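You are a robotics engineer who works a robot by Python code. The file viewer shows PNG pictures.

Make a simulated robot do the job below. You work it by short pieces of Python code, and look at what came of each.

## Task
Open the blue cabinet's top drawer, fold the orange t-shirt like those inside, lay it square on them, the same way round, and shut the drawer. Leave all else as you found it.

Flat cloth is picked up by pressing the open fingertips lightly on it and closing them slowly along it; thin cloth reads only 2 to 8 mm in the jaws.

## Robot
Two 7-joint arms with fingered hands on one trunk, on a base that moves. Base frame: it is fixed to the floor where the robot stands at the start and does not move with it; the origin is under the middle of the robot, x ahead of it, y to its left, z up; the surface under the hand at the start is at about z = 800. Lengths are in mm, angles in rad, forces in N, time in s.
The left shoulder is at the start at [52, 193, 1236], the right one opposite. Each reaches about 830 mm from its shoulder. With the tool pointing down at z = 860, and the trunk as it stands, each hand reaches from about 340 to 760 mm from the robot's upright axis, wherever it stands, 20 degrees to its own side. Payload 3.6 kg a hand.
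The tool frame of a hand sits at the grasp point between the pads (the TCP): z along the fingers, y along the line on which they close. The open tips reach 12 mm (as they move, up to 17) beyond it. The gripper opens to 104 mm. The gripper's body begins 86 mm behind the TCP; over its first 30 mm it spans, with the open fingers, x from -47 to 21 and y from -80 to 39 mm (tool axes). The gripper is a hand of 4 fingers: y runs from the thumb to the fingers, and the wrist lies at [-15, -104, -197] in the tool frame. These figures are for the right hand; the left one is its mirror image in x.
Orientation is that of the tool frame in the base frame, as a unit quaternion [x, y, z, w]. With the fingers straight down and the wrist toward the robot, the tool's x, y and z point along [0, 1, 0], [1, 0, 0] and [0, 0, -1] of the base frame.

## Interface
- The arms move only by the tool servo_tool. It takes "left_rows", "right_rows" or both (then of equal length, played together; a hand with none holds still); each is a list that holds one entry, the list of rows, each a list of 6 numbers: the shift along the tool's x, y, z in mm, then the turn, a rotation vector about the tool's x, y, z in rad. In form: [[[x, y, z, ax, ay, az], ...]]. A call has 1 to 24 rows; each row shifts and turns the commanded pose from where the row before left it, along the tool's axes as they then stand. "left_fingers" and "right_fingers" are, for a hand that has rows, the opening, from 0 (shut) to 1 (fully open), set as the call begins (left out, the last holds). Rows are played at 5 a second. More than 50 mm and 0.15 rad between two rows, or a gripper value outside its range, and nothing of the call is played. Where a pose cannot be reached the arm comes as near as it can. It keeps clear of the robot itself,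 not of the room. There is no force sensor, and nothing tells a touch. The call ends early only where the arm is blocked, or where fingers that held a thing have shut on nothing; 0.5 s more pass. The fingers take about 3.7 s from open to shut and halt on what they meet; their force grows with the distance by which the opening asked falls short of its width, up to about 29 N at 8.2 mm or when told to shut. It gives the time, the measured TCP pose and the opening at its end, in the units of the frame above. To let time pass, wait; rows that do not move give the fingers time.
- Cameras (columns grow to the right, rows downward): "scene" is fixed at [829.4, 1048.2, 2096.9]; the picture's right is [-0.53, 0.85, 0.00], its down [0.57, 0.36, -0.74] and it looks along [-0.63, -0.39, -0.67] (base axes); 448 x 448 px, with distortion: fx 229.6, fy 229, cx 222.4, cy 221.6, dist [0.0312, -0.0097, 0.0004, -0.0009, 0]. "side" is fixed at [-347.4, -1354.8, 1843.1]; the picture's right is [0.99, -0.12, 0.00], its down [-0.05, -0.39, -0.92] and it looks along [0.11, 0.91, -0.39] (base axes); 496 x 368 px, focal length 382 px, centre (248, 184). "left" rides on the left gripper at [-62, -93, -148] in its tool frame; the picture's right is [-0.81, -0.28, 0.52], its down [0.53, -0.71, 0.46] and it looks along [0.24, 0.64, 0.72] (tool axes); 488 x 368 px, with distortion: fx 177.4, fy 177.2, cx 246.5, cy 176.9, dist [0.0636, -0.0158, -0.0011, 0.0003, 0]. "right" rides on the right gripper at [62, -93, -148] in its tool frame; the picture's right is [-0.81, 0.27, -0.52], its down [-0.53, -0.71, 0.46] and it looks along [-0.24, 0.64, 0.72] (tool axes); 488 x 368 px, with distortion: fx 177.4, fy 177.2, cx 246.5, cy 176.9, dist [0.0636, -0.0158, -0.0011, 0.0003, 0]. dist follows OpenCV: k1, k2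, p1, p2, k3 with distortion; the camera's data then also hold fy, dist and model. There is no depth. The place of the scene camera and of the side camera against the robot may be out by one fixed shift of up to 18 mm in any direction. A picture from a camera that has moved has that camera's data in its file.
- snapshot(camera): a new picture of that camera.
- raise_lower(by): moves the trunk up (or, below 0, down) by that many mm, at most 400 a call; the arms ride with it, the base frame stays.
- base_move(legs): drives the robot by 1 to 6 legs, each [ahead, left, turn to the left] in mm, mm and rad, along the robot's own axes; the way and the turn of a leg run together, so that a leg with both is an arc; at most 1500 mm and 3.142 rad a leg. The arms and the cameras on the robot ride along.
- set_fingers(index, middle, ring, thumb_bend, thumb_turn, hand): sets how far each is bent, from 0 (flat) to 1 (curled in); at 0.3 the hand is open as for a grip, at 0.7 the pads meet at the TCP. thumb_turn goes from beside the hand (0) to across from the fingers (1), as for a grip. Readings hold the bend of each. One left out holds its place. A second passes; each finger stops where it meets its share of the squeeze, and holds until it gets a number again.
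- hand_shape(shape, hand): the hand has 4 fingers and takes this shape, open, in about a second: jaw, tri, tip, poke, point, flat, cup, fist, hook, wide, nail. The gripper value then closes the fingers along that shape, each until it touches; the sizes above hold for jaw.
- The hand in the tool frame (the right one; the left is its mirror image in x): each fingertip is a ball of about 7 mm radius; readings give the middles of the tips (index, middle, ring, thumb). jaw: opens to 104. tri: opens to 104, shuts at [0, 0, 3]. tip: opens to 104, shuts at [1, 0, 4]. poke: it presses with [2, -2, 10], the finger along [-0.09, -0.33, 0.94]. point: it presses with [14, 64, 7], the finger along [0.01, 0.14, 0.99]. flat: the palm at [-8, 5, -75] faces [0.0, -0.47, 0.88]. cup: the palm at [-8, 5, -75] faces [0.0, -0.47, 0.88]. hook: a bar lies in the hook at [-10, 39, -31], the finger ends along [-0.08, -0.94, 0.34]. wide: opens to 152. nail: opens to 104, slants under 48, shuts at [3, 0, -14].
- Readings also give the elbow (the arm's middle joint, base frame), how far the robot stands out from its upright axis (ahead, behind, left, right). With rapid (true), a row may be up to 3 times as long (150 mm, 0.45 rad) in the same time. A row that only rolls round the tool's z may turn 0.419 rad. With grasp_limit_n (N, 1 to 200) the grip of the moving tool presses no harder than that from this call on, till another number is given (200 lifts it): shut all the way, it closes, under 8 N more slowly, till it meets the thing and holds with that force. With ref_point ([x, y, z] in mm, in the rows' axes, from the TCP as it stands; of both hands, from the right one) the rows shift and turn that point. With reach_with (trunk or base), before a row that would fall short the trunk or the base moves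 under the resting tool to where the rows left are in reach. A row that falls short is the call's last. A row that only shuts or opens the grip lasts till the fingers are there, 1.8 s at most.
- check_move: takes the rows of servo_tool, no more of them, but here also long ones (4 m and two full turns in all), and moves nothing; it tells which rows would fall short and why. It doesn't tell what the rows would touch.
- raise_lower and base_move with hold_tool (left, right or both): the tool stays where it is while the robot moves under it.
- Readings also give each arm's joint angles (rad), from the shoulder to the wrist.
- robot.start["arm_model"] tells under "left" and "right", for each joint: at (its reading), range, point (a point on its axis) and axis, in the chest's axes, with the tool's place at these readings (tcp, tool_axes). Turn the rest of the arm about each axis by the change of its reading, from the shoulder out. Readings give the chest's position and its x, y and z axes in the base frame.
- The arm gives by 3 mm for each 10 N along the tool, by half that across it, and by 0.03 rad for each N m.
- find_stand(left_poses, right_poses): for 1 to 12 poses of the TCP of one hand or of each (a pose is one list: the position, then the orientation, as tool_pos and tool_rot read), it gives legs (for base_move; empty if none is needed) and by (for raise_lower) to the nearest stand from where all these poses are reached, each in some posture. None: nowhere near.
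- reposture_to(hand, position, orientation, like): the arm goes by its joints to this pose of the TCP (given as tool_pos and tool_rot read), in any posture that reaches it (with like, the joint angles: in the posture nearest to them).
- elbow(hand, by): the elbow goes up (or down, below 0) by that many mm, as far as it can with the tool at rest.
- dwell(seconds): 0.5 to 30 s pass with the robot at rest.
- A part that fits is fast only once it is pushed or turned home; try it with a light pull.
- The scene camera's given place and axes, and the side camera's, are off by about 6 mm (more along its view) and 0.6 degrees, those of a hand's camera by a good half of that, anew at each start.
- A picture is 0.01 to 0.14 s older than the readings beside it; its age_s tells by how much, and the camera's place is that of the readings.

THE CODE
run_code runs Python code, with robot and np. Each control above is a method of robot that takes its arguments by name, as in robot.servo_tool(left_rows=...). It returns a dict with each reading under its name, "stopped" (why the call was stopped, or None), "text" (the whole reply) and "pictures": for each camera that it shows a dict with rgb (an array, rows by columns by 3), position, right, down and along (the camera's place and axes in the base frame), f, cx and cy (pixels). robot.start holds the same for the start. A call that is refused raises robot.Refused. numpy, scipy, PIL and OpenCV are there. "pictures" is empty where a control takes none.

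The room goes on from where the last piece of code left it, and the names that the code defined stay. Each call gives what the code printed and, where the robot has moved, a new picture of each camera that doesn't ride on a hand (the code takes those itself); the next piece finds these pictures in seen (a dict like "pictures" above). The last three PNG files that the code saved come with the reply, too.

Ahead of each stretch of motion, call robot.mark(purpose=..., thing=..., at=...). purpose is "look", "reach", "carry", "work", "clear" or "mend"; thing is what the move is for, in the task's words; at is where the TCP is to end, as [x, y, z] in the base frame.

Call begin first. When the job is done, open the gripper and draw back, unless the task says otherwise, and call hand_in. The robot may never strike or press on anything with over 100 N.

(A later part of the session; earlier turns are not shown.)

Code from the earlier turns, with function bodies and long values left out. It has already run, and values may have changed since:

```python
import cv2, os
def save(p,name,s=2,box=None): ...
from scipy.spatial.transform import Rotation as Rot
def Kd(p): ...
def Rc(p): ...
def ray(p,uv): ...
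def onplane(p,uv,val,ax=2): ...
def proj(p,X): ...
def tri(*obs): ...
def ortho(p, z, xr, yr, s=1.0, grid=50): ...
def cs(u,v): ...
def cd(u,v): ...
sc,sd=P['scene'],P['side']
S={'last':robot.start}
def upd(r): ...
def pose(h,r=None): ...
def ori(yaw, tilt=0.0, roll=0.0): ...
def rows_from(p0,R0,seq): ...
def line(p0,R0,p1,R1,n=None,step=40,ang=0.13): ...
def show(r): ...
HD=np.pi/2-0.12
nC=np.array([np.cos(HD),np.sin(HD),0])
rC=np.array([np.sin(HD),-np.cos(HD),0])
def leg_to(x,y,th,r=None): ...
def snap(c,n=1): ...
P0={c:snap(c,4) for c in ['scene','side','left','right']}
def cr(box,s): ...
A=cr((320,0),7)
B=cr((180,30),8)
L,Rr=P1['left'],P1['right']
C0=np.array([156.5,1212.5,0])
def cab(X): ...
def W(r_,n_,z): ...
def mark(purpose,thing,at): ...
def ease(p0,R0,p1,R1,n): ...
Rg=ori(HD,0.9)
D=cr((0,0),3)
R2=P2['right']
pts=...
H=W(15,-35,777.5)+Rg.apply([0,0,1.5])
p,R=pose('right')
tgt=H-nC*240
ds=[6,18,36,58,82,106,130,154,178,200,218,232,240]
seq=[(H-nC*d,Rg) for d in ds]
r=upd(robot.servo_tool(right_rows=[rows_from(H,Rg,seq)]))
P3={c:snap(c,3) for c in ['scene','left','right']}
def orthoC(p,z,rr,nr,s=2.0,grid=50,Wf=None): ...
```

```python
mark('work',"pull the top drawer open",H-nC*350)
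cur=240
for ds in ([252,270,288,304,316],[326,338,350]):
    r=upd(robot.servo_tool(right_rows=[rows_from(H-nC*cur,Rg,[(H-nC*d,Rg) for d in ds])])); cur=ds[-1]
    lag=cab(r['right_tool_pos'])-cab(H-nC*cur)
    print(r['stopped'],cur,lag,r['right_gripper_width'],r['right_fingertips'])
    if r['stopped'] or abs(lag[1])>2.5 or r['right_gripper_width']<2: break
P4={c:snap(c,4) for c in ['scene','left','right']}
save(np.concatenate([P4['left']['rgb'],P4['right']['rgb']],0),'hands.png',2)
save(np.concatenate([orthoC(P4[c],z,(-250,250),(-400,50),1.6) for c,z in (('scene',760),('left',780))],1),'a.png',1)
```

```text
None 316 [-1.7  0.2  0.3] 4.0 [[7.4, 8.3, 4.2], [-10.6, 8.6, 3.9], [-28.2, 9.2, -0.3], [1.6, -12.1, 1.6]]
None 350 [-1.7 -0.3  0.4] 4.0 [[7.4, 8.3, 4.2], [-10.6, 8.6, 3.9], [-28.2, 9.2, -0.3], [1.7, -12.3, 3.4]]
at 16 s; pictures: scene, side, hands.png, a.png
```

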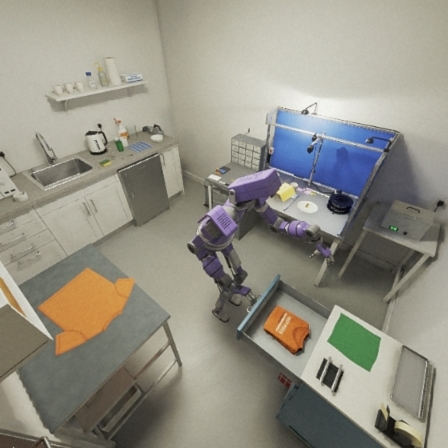

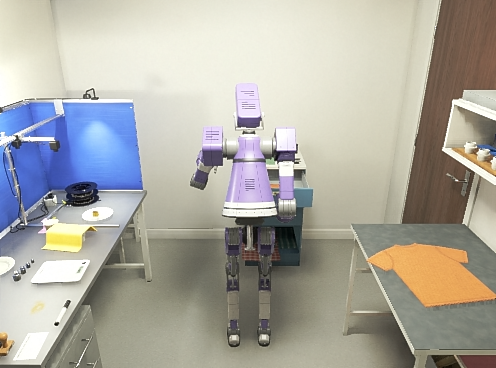

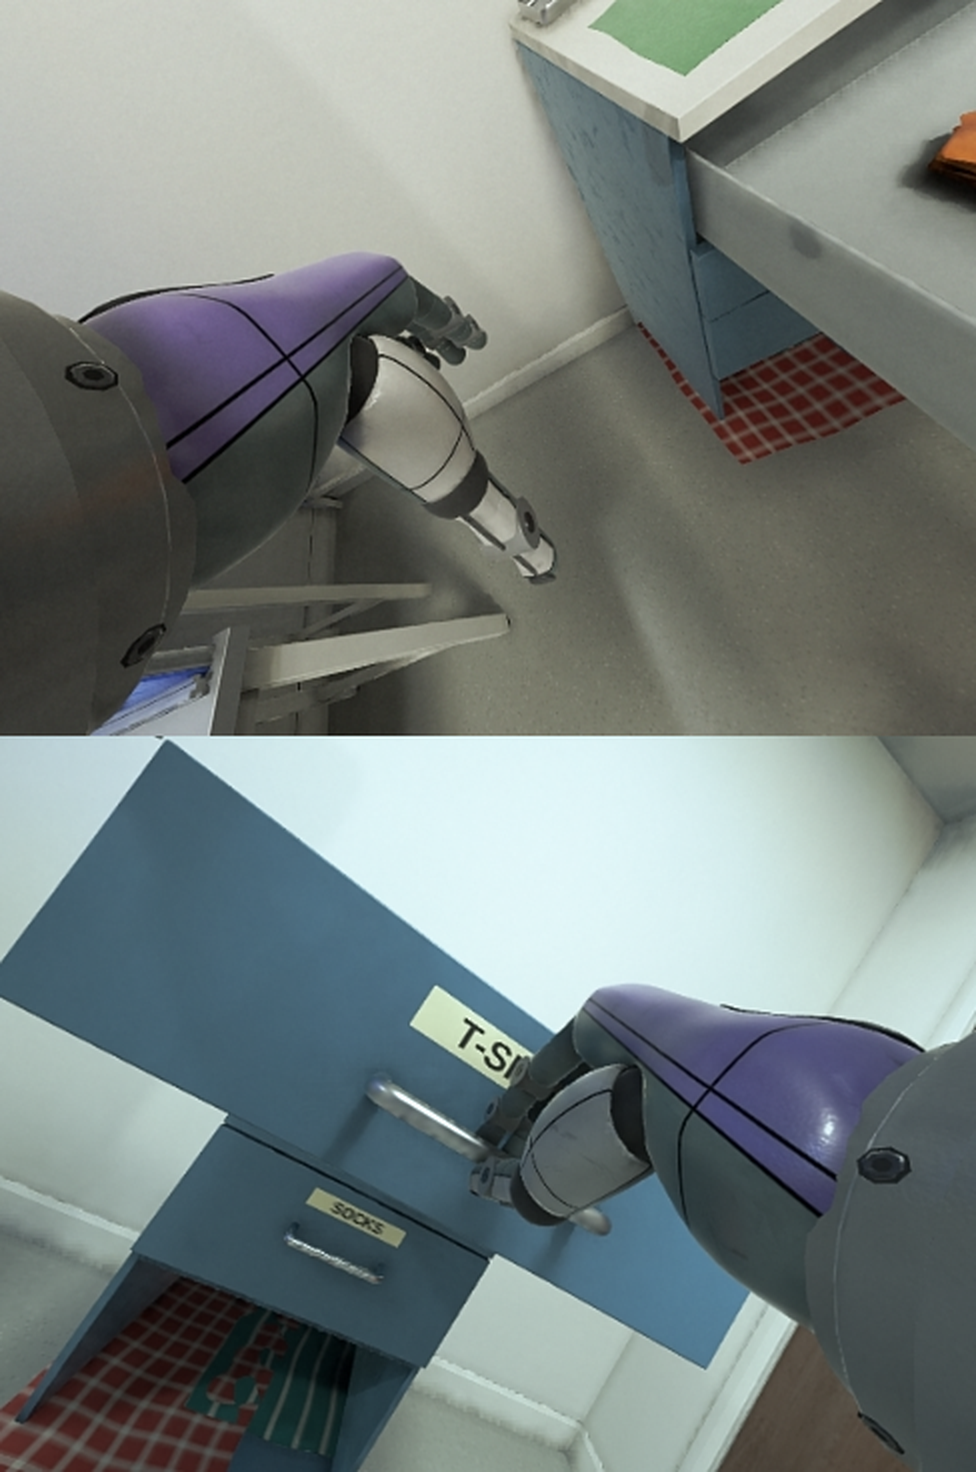

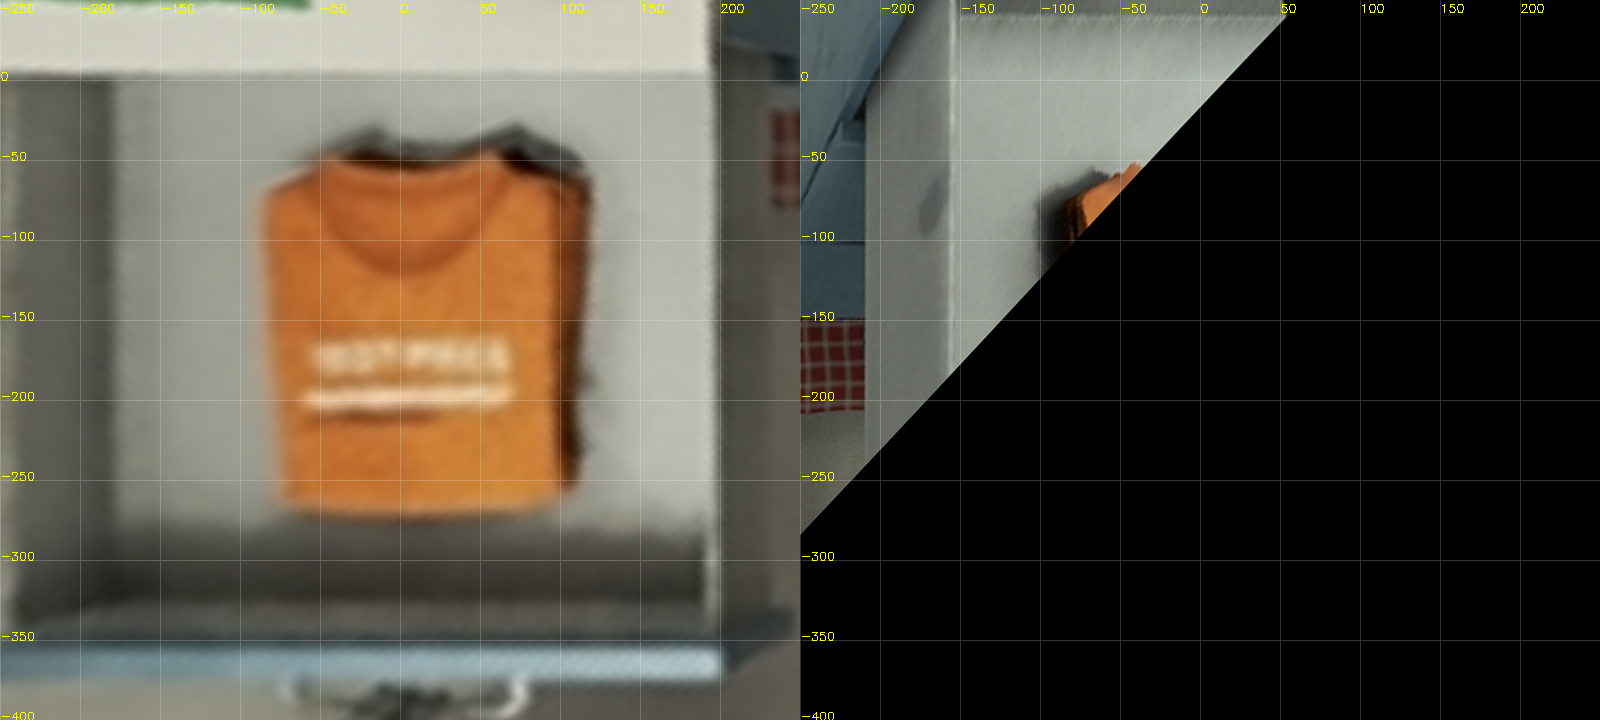

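```python
DOPEN=350
Hn=H-nC*DOPEN
end=W(65,-325,965); Rend=ori(HD,0.05)
p1=Hn-Rg.apply([0,0,40])
seq=[(Hn,Rg)]*2+[(Hn-Rg.apply([0,0,d]),Rg) for d in (6,20,40)]
mid=W(35,-418,895); Rm=ori(HD,0.5)
seq+=line(p1,Rg,mid,Rm,4)+line(mid,Rm,W(52,-385,945),ori(HD,0.26),2)+line(W(52,-385,945),ori(HD,0.26),end,Rend,3)
chk=robot.check_move(right_rows=[rows_from(Hn,Rg,seq)]); print(chk['text'])
if 'every row' in chk['text']:
    mark('clear',"top drawer's handle",end)
    r=upd(robot.servo_tool(right_rows=[rows_from(Hn,Rg,seq)],right_fingers=0.42)); show(r)
    P5={c:snap(c,4) for c in ['scene','left','right']}
    save(P5['right'],'a.png',3)
    save(np.concatenate([orthoC(P5[c],z,(-200,200),(-400,50),2) for c,z in (('scene',760),('right',775))],1),'b.png',1)
```

```text
right hand would fall short: row 9, 10, 11, 12, 13, 14 (row 9: joint 4 at its end (1 is at the shoulder); short by 7.0 mm and 0.035 rad; another posture of the arm reaches the last pose; with reach_with the robot looks for a place from which the rows are in reach)
right fingertips at the last pose, as now bent (base frame): [[176.0, 891.0, 962.0], [193.0, 890.0, 962.0], [211.0, 888.0, 966.0], [180.0, 871.0, 962.0]]
at 16 s; pictures: scene, side
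```

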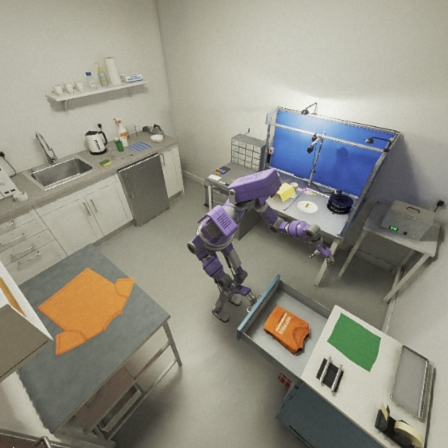

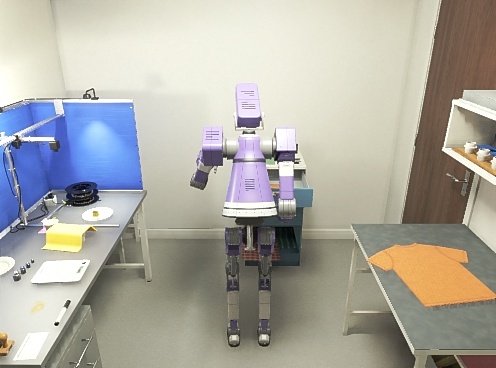

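```python
end=W(75,-270,950); Rend=ori(HD,0.05)
wps=[(W(22,-420,842),0.88),(W(30,-412,880),0.82),(W(40,-395,915),0.72),(W(50,-368,935),0.58),(W(58,-340,945),0.44),(W(65,-312,949),0.3),(W(71,-287,950),0.16),(end,0.05)]
seq=[(Hn,Rg)]*2+[(Hn-Rg.apply([0,0,d]),Rg) for d in (6,20,42)]+[(p,ori(HD,t)) for p,t in wps]
chk=robot.check_move(right_rows=[rows_from(Hn,Rg,seq)]); print(chk['text'])
if 'every row' in chk['text']:
    mark('clear',"top drawer's handle",end)
    r=upd(robot.servo_tool(right_rows=[rows_from(Hn,Rg,seq)],right_fingers=0.42)); show(r)
    P5={c:snap(c,4) for c in ['scene','left','right']}
    save(P5['right'],'a.png',3)
    save(np.concatenate([orthoC(P5[c],z,(-200,200),(-400,50),2) for c,z in (('scene',760),('right',775))],1),'b.png',1)
```

```text
right hand would fall short: row 9, 10, 11, 12, 13 (row 9: joint 4 at its end (1 is at the shoulder); short by 19.0 mm and 0.07 rad; another posture of the arm reaches the last pose; with reach_with the robot looks for a place from which the rows are in reach)
right fingertips at the last pose, as now bent (base frame): [[193.0, 945.0, 947.0], [210.0, 944.0, 947.0], [228.0, 941.0, 951.0], [196.0, 924.0, 947.0]]
at 16 s; pictures: scene, side
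```

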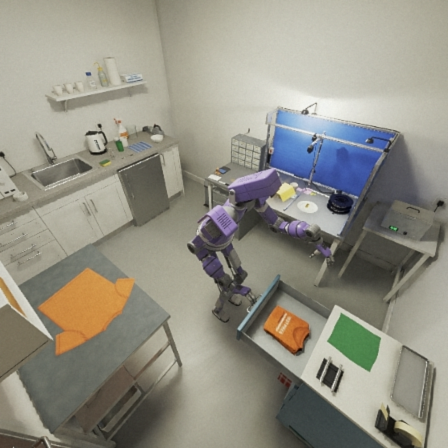

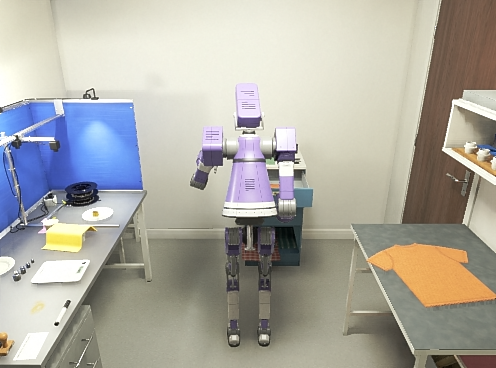

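```python
def wrist(h,p,R): return np.array(p,float)+R.apply([-15 if h=='right' else 15,-104,-197])
def shoulder(h,r=None):
    r=r or S['last']; ax=np.array(r['chest axes']); return np.array(r['chest position'])+ax[0]*20+ax[1]*(192.6 if h=='left' else -192.6)
def wd(h,seq,sh=None): 
    sh=shoulder(h) if sh is None else sh
    return [int(np.linalg.norm(wrist(h,p,R)-sh)) for p,R in seq]
end=W(80,-270,945); Rend=ori(HD,0.05)
wps=[(W(24,-418,840),0.9),(W(34,-408,878),0.9),(W(46,-388,908),0.88),(W(58,-356,922),0.78),(W(66,-330,928),0.65),(W(72,-308,933),0.52),(W(76,-292,937),0.39),(W(79,-280,941),0.26),(W(80,-273,944),0.14),(end,0.05)]
seq=[(Hn,Rg)]*2+[(Hn-Rg.apply([0,0,d]),Rg) for d in (6,20,42)]+[(p,ori(HD,t)) for p,t in wps]
print(wd('right',seq))
chk=robot.check_move(right_rows=[rows_from(Hn,Rg,seq)]); print(chk['text'])
if 'every row' in chk['text']:
    mark('clear',"top drawer's handle",end)
    r=upd(robot.servo_tool(right_rows=[rows_from(Hn,Rg,seq)],right_fingers=0.42)); show(r)
    P5={c:snap(c,4) for c in ['scene','left','right']}
    save(P5['right'],'a.png',3)
    save(np.concatenate([orthoC(P5[c],z,(-200,200),(-400,50),2) for c,z in (('scene',760),('right',775))],1),'b.png',1)
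```

```text
[425, 425, 421, 411, 395, 358, 323, 295, 277, 268, 269, 277, 291, 307, 321]
every row is in reach
right fingertips at the last pose, as now bent (base frame): [[198.0, 944.0, 942.0], [215.0, 943.0, 942.0], [233.0, 940.0, 946.0], [201.0, 923.0, 942.0]]
t 21.1 stopped None
left [-262.0, 1087.8, 926.4] [0.05, 0.999, 0.0, 0.0] w 103.8 elbow [-372.0, 745.0, 986.0] q [0.85, 0.332, -0.192, 1.77, 0.286, -1.534, 0.243]
right [203.3, 935.8, 945.6] [0.059, 0.998, 0.023, 0.002] w 41.5 elbow [263.0, 586.0, 980.0] q [0.517, 0.565, -0.01, 2.211, 0.456, -1.585, 0.347]
base [-106.9, 506.6, 1.471] chest [-103.1, 537.3, 1243.7] [-464.0, 73.0] out [640.0, 260.0, 350.0, 430.0]
at 21 s; pictures: scene, side, a.png, b.png
```

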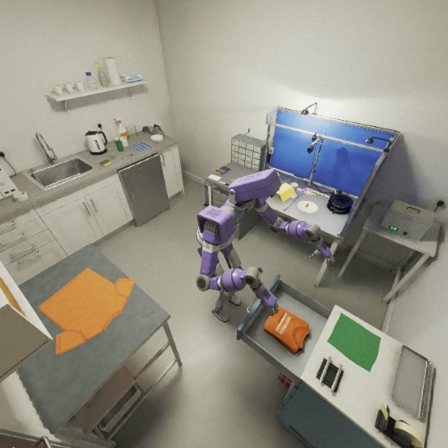

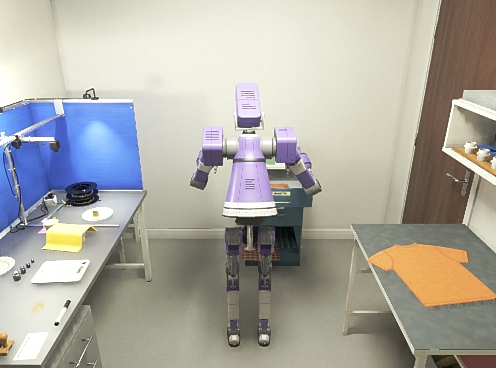

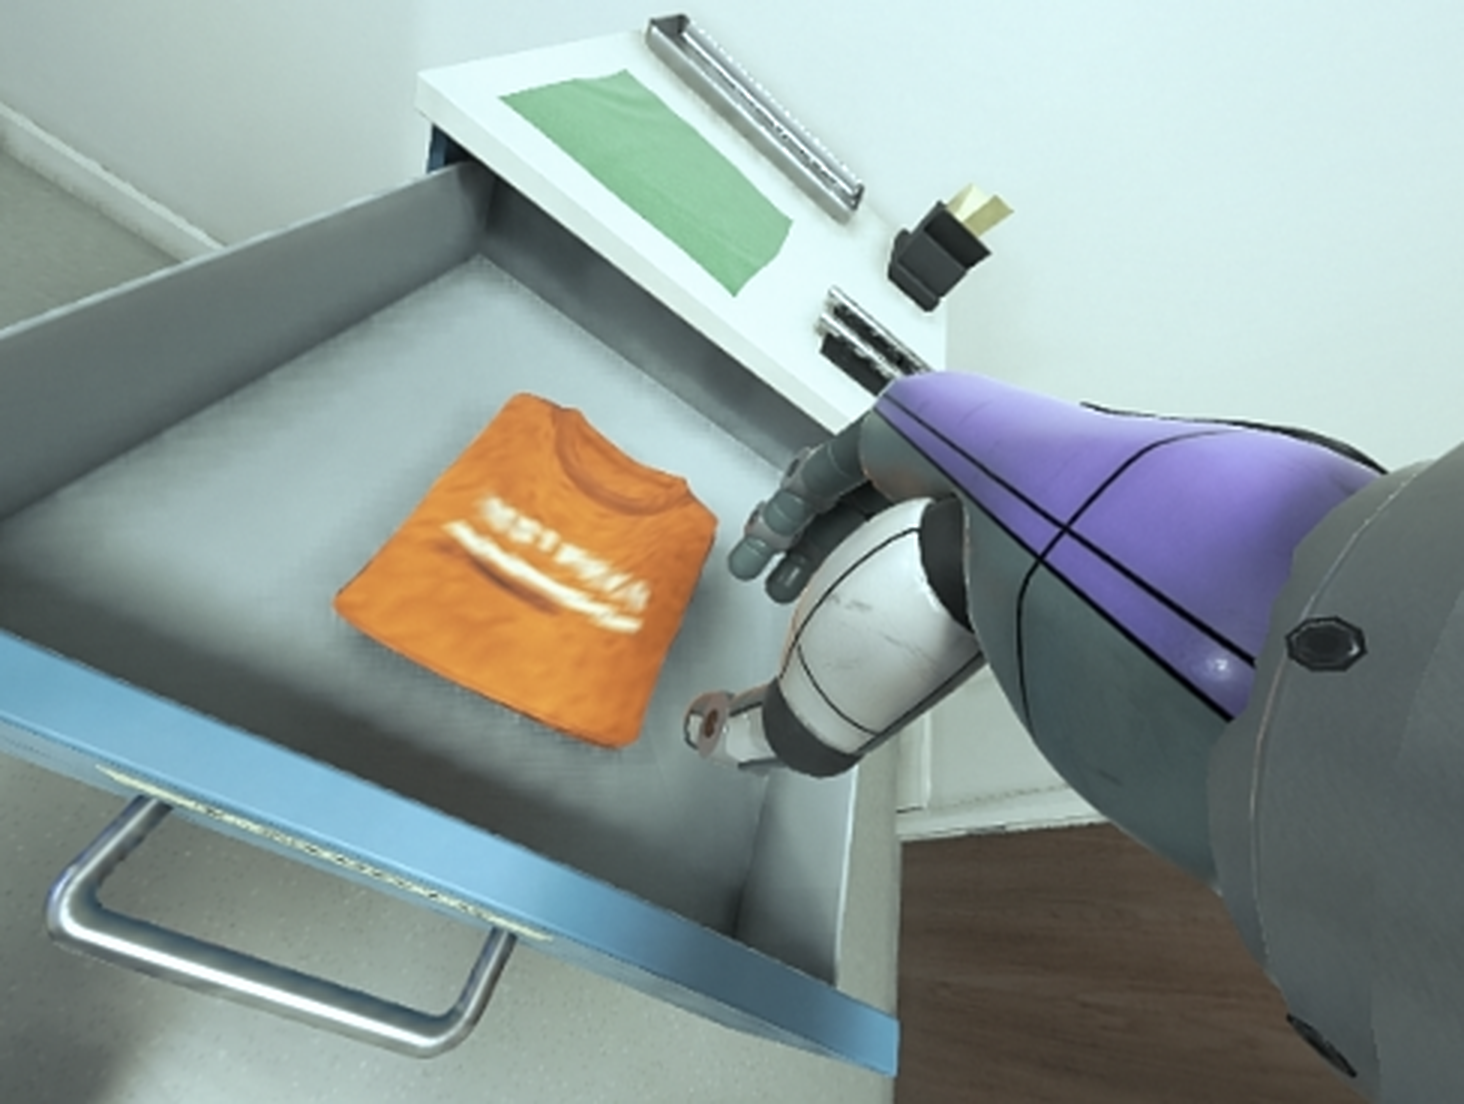

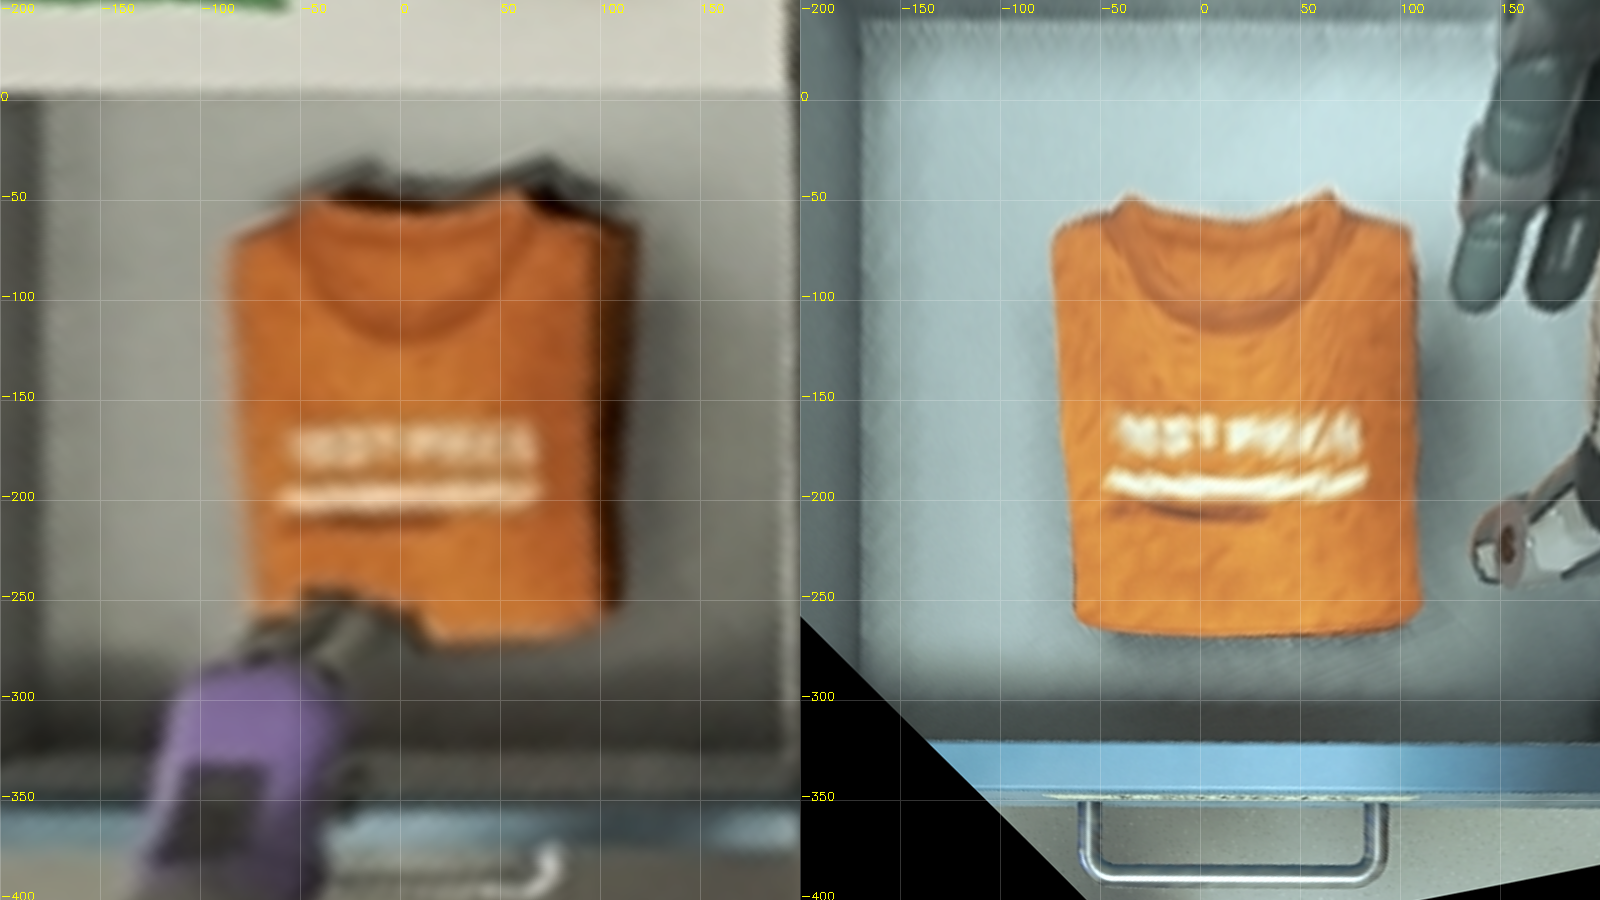

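```python
save(P0['left'],'a.png',4,(230,0,488,300))
save(P0['right'],'b.png',5,(0,0,290,210))
save(P3['left'],'c.png',10,(390,0,488,110))
```

```text
at 21 s; pictures: a.png, b.png, c.png
```

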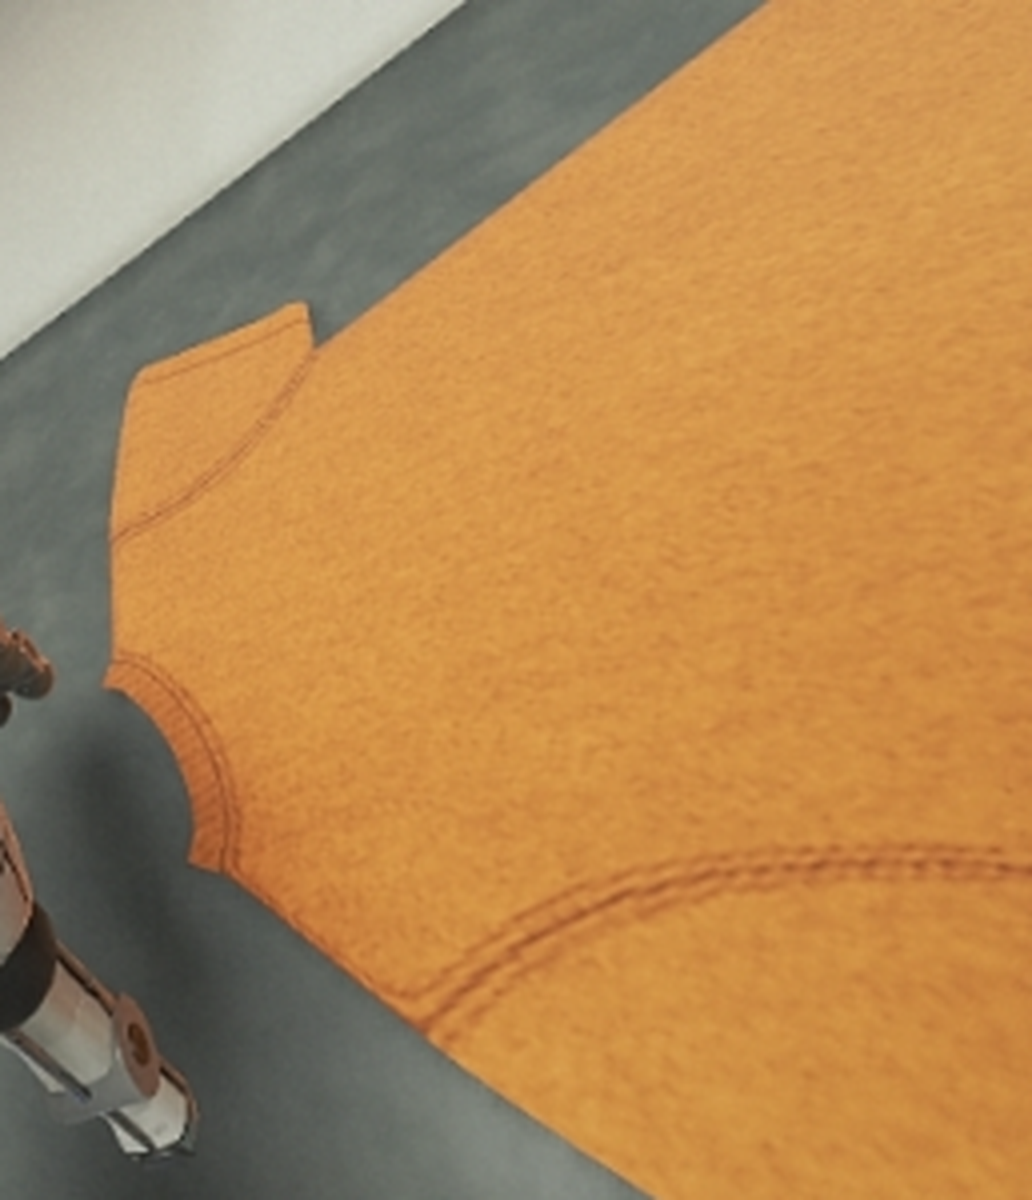

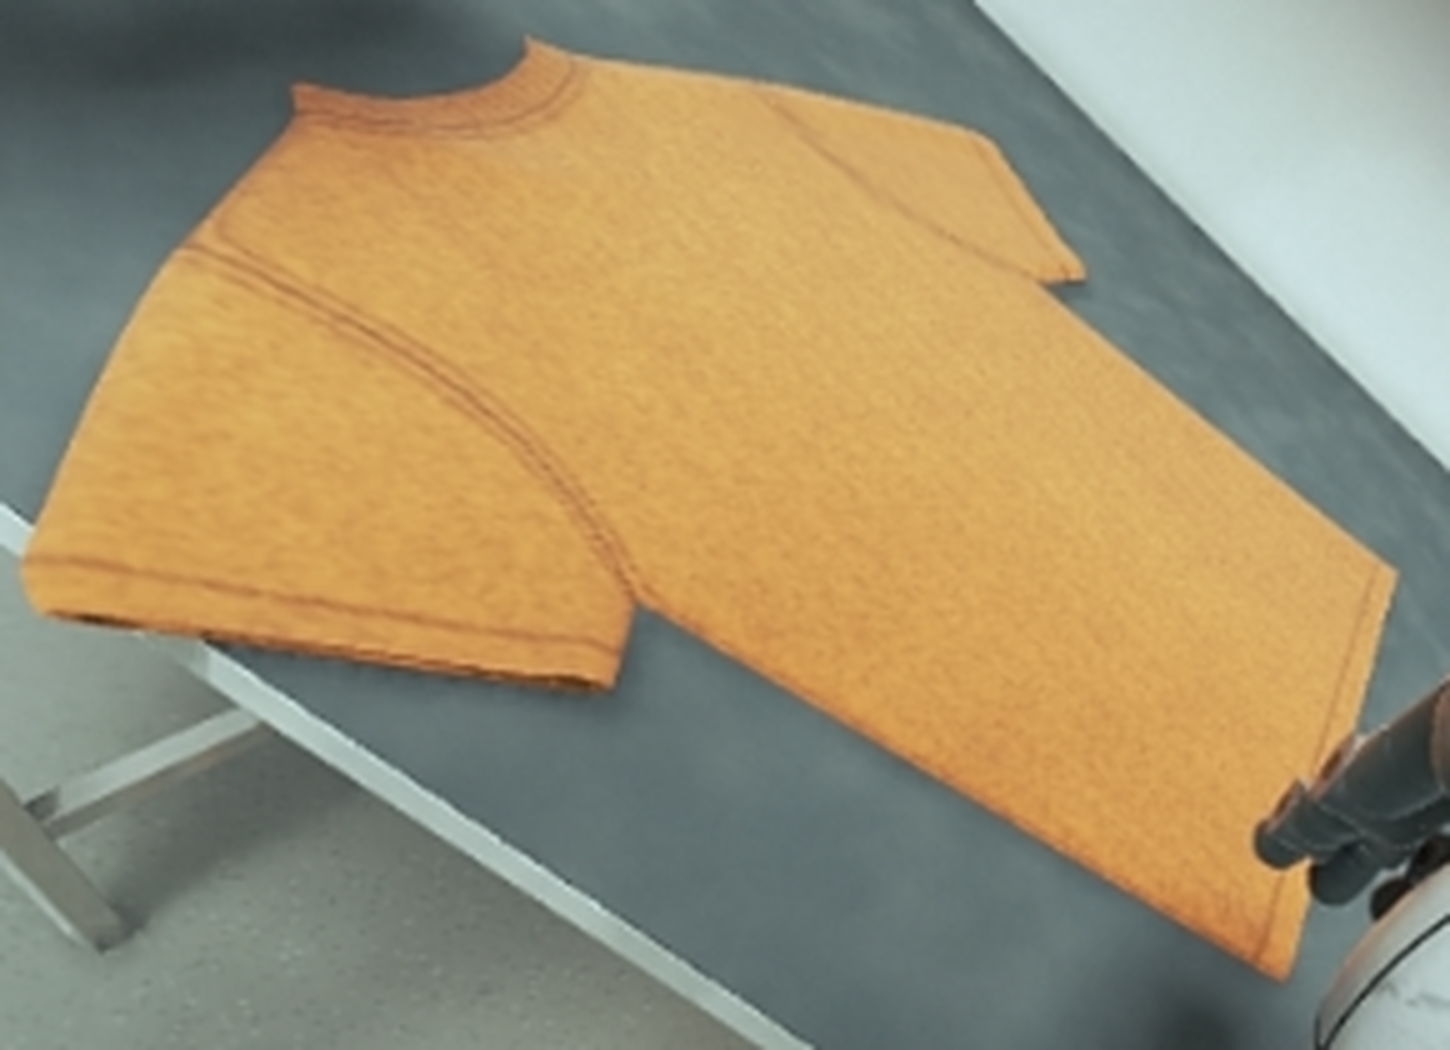

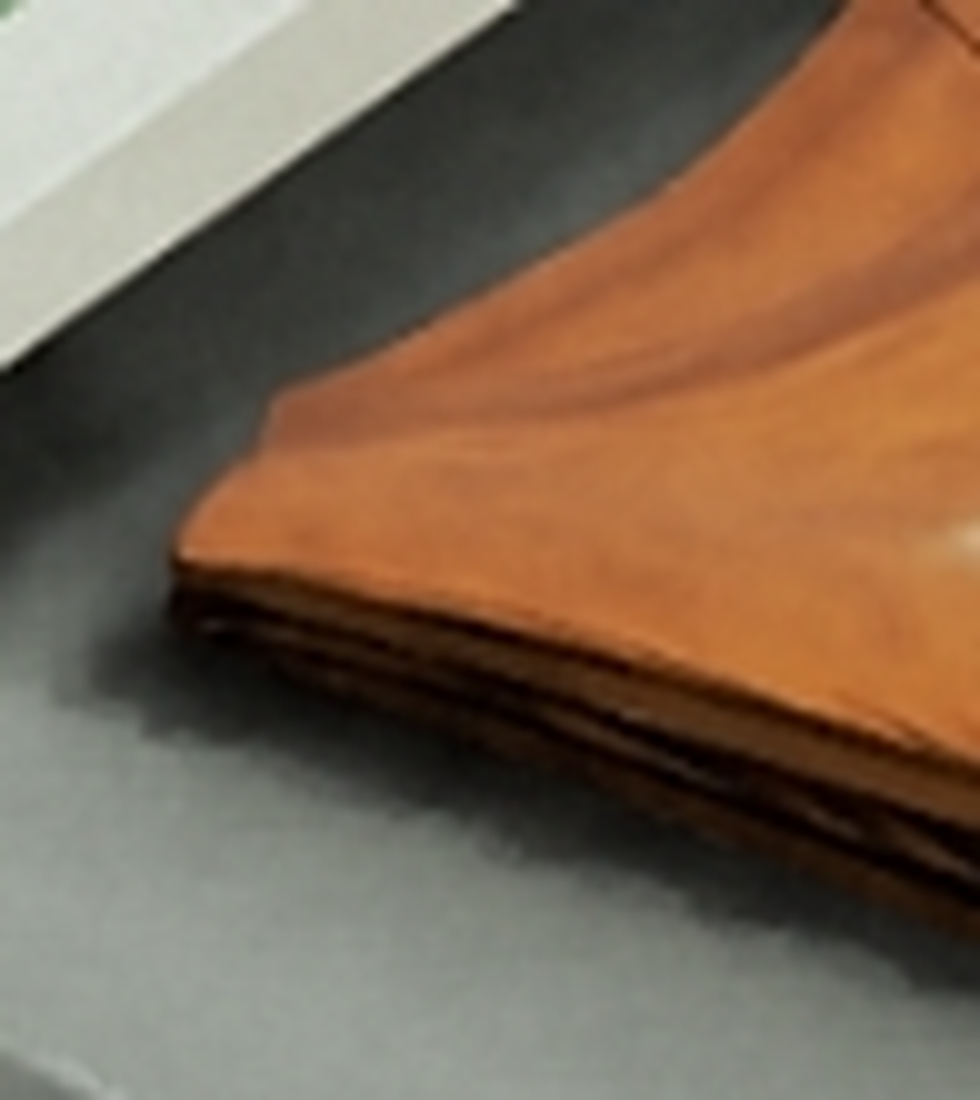

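```python
from scipy.optimize import least_squares
A0=cr((230,0),4); B0=cr((0,0),5); E=cr((0,0),3); G=cr((0,0),2.5)
OBS={}  # name -> list of (camname,pic,uv)
def add(n,c,p,uv): OBS.setdefault(n,[]).append((c,p,uv))
for n,a,b in [('colF',(104,686),(528,35)),('colN',(188,862),(292,84)),('seamN',(424,1033),(180,250)),('seamF',(111,548),(757,90)),('cuffFt',(138,372),(985,135)),('cuffFb',(305,302),(1086,280)),('pitF',(316,349),(1040,285))]:
    add(n,'left',P0['left'],A0(*a)); add(n,'right',P0['right'],B0(*b))
for n,b in [('cuffNb',(610,688)),('pitN',(638,600)),('hemN',(1285,983)),('hemF',(1397,572))]: add(n,'right',P0['right'],B0(*b))
for n,(a,b,d) in pts.items():
    add(n,'left',L,A(*a)); add(n,'right',Rr,B(*b)); add(n,'right',R2,D(*d))
add('top corner','right',P5['right'],E(418,73))
add('green','left',L,A(153,271)); add('green','right',Rr,B(384,131)); add('green','right',P5['right'],E(499,97)); add('green','scene',sc,cs(533,125))
for n,b,e,s in [('g2',(584,18),(627,69),(812,302)),('g3',(960,376),(793,223),(733,537)),('g4',(874,575),(735,296),(436,323))]:
    add(n,'right',Rr,B(*b)); add(n,'right',P5['right'],E(*e)); add(n,'scene',sc,cs(*s))
add('top corner','scene',sc,cs(494,66))
save(P5['scene'],'a.png',9,(25,255,150,365))
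save(seen['side'],'b.png',9,(345,215,496,320))
```

```text
at 21 s; pictures: a.png, b.png
```

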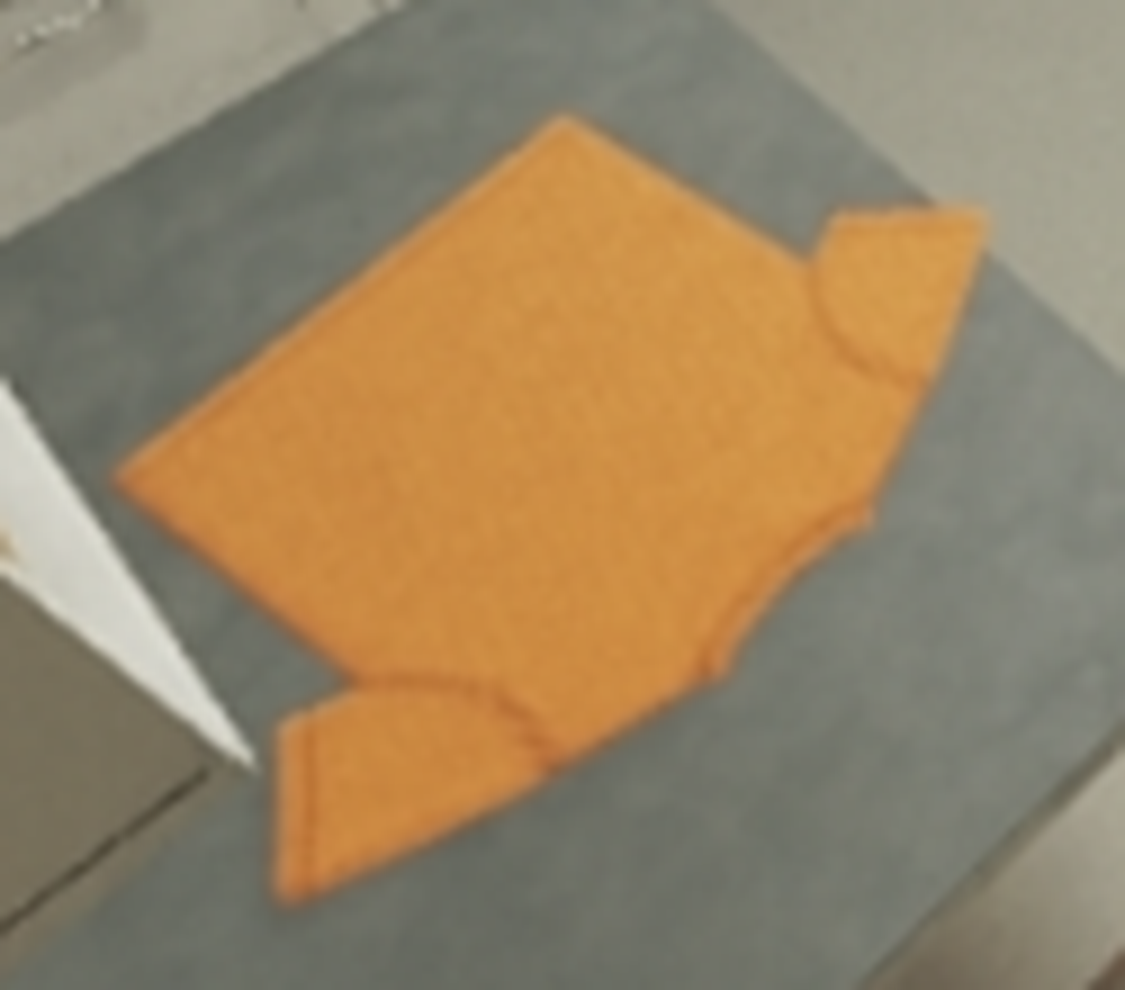

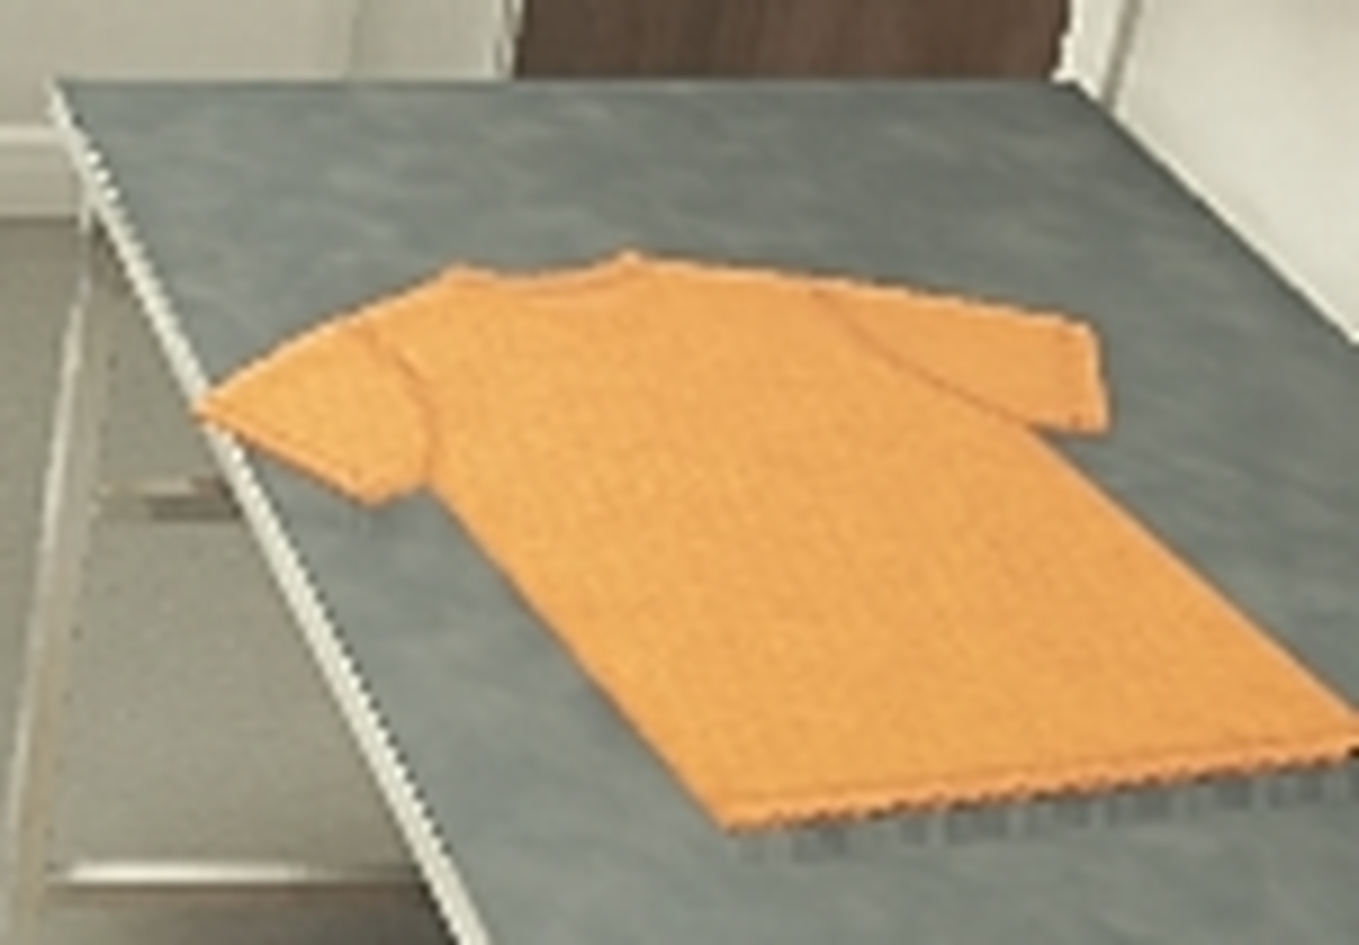

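```python
SA=cr((25,255),9); SB=cr((345,215),9)
for n,a,b in [('colF',(722,676),(630,252)),('colN',(873,522),(455,264)),('seamN',(928,382),(362,322)),('seamF',(562,768),(812,287)),('cuffFt',(277,908),(1092,324)),('cuffFb',(277,724),(1110,431)),('pitF',(352,686),(1030,430)),('cuffNb',(833,212),(374,505)),('pitN',(810,264),(432,488)),('hemN',(563,112),(724,832)),('hemF',(110,476),None),('cuffNt',(992,208),(193,410))]:
    add(n,'scene',sc,SA(*a))
    if b: add(n,'side',sd,SB(*b))
add('top corner','side',sd,cd(120,300))
CN=['left','right','scene','side']
def corr(p,c,cal=None):
    v=(cal or CAL)[c]; R=Rc(p); q=dict(p)
    q['position']=np.array(p['position'],float)+R.T@v[:3]
    R2_=Rot.from_rotvec(v[3:]).as_matrix()@R
    q['right'],q['down'],q['along']=R2_; return q
def solveBA():
    names=list(OBS); X0=np.array([tri(*[(p,uv) for c,p,uv in OBS[n]])[0] for n in names])
    def f(x):
        cal={c:x[6*i:6*i+6] for i,c in enumerate(CN)}; X=x[24:].reshape(-1,3); res=[]
        for n,P_ in zip(names,X):
            for c,p,uv in OBS[n]: res+=list((proj(corr(p,c,cal),P_)[0]-uv)/0.5)
        for c in CN:
            hand=c in('left','right')
            res+=list(cal[c][:3]/(2.5 if hand else 12))+list(cal[c][3:]/(0.005 if hand else 0.008))
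        return np.array(res)
    s=least_squares(f,np.r_[np.zeros(24),X0.ravel()],loss='soft_l1',x_scale=np.r_[np.tile([1,1,1,.003,.003,.003],4),np.ones(X0.size)])
    print('rms',np.sqrt(np.mean(s.fun**2))*0.5)
    return {c:s.x[6*i:6*i+6] for i,c in enumerate(CN)},dict(zip(names,s.x[24:].reshape(-1,3)))
CAL,PT=solveBA()
np.set_printoptions(suppress=True,precision=4)
for c in CN: print(c,CAL[c])
for n,X in PT.items(): print(n,X.round(1),cab(X) if X[1]>800 else '')
```

```text
rms 0.3456522458507762
left [ 0.5035 -0.4527  3.6819  0.001  -0.0006 -0.0007]
right [-2.0036 -0.1788  6.0778  0.0062  0.0016 -0.0015]
scene [-7.1687  1.9157 -0.6533  0.0025 -0.0056 -0.0036]
side [ 7.4535 -7.9082  0.1511 -0.0016 -0.0041 -0.0062]
colF [713.1 218.3 804.5] 
colN [605.6 215.9 804. ] 
seamN [517.9 170.2 804.7] 
seamF [800.9 179.4 799.9] 
cuffFt [923.7 112.5 805.6] 
cuffFb [869.2  19.2 805.5] 
pitF [834.   32.8 802. ] 
cuffNb [462.1   8.4 806.3] 
pitN [499.4  25.9 801.5] 
hemN [ 506.4 -237.9  803.1] 
hemF [ 836.9 -227.9  803.5] 
top corner [ -45.7 1240.   881.2] [-204.     3.1  881.2]
drawer TL [ -43.7 1240.5  856.7] [-202.1    3.9  856.7]
drawer BL [ -43.7 1239.7  726.3] [-202.     3.   726.3]
label TL [ 101.4 1221.3  837.8] [-55.7   2.1 837.8]
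label BL [ 100.9 1220.3  812.5] [-56.2   1.1 812.5]
post2 [ 106.6 1220.4  640.9] [-50.5   1.8 640.9]
l2TL [ 101.2 1220.6  702.2] [-55.9   1.4 702.2]
l2BL [ 101.  1221.3  675.6] [-56.2   2.1 675.6]
green [ -13.1 1275.9  882.3] [-176.    42.6  882.3]
g2 [  18.9 1469.3  882.1] [-167.3  238.4  882.1]
g3 [ 211.3 1438.2  882.7] [ 27.4 230.7 882.7]
g4 [ 179.2 1246.   882.5] [ 18.5  36.  882.5]
cuffNt [401.8 100.5 805.4]
at 21 s; pictures: none, as the robot has not moved
```

```python
sc_=corr(sc,'scene'); sd_=corr(sd,'side')
print('shelf',tri((sc_,(160/3-.5,1020/3-.5)),(sd_,(1328/3-.5,449/3-.5))),tri((sc_,(22/3-.5,915/3-.5)),(sd_,(1363/3-.5,300/3-.5))))
print('table',tri((sc_,(508/3-.5,945/3-.5)),(sd_,SB(55,80))), tri((sc_,(277/3-.5,733/3-.5)),(sd_,(1243/3-.5,1047/3-.5))))
O=(PT['colF']+PT['colN'])/2; hm=(PT['hemF']+PT['hemN'])/2
uS=(O-hm); uS[2]=0; uS/=np.linalg.norm(uS); wS=np.array([uS[1],-uS[0],0]); O[2]=0
YS=np.arctan2(wS[1],wS[0]); print(O,uS,YS)
def T(w,v,z): return O+wS*w+uS*v+np.array([0,0,z])
def sh(X): X=np.array(X,float); return np.array([(X-O)@wS,(X-O)@uS,X[2]]).round(1)
for n in PT:
    if PT[n][1]<500: print(n,sh(PT[n]))
for bx in (170,190):
    base=np.array([bx,-65,0]); Rb=Rot.from_euler('z',YS)
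    for h,s_,ps in (('left',1,[(-205,-135,812,0),(-88,-135,930,0),(60,-135,825,0),(205,-135,812,0),(205,-135,812,.2)]),('right',-1,[(-145,-425,812,0),(-88,-425,870,0),(145,-425,812,0)])):
        shd=base+Rb.apply([50,192.6*s_,1236])
        print(bx,h,wd(h,[(T(*p[:3]),ori(YS,p[3])) for p in ps],shd))
```

```text
shelf (array([ 871.3,  377.3, 1249.1]), [1.3, 1.3]) (array([ 875.9,  376.3, 1499.5]), [4.2, 4.2])
table (array([467.6, 457.7, 803.1]), [3.4, 3.4]) (array([ 357. , -416.8,  788.7]), [4.5, 4.5])
[659.3416 217.0885   0.    ] [-0.0273  0.9996  0.    ] 0.027316661585106893
colF [ 53.8  -0.2 804.5]
colN [-53.8   0.2 804. ]
seamN [-142.6  -43.   804.7]
seamF [140.5 -41.5 799.9]
cuffFt [ 261.4 -111.8  805.6]
cuffFb [ 204.4 -203.5  805.5]
pitF [ 169.5 -189.   802. ]
cuffNb [-202.9 -203.3  806.3]
pitN [-165.1 -186.8  801.5]
hemN [-165.3 -450.7  803.1]
hemF [ 165.3 -449.7  803.5]
cuffNt [-260.7 -109.5  805.4]
170 left [269, 280, 458, 594, 571]
170 right [301, 306, 538]
190 left [259, 262, 440, 576, 553]
190 right [289, 290, 520]
at 21 s; pictures: none, as the robot has not moved
```

```python
mark('reach',"orange t-shirt's near sleeve and hem",T(-205,-135,812))
l=leg_to(85,-65,YS); print(l)
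r=upd(robot.base_move(legs=[l])); show(r)
def look(n=3,cams=('scene','side','left','right')): return {c:corr(snap(c,n),c) for c in cams}
WfS=lambda a,b:(O[None]+a[:,None]*wS+b[:,None]*uS)
def topS(p,z=804,wr=(-300,300),vr=(-500,50),s=1.3,grid=50): return orthoC(p,z,wr,vr,s,grid,WfS)
def quad(Pp,z=804,**k):
    a=[topS(Pp[c],z,**k) for c in ('left','right','scene','side')]
    return np.concatenate([np.concatenate(a[:2],1),np.concatenate(a[2:],1)],0)
P6=look()
save(quad(P6),'o.png',1)
```

```text
[-271.743043042666, -600.0154712067495, -1.4436833384148933]
t 27.0 stopped None
left [640.0, 153.6, 926.6] [0.703, 0.711, 0.0, 0.0] w 103.8 elbow [288.0, 225.0, 986.0] q [0.85, 0.332, -0.192, 1.768, 0.286, -1.534, 0.243]
right [540.2, -326.1, 945.3] [0.709, 0.704, 0.015, 0.018] w 41.5 elbow [199.0, -424.0, 979.0] q [0.511, 0.565, -0.009, 2.213, 0.454, -1.58, 0.346]
base [75.4, -67.1, 0.011] chest [110.5, -65.5, 1243.7] [-464.0, 72.0] out [640.0, 260.0, 350.0, 430.0]
at 27 s; pictures: scene, side, o.png
```

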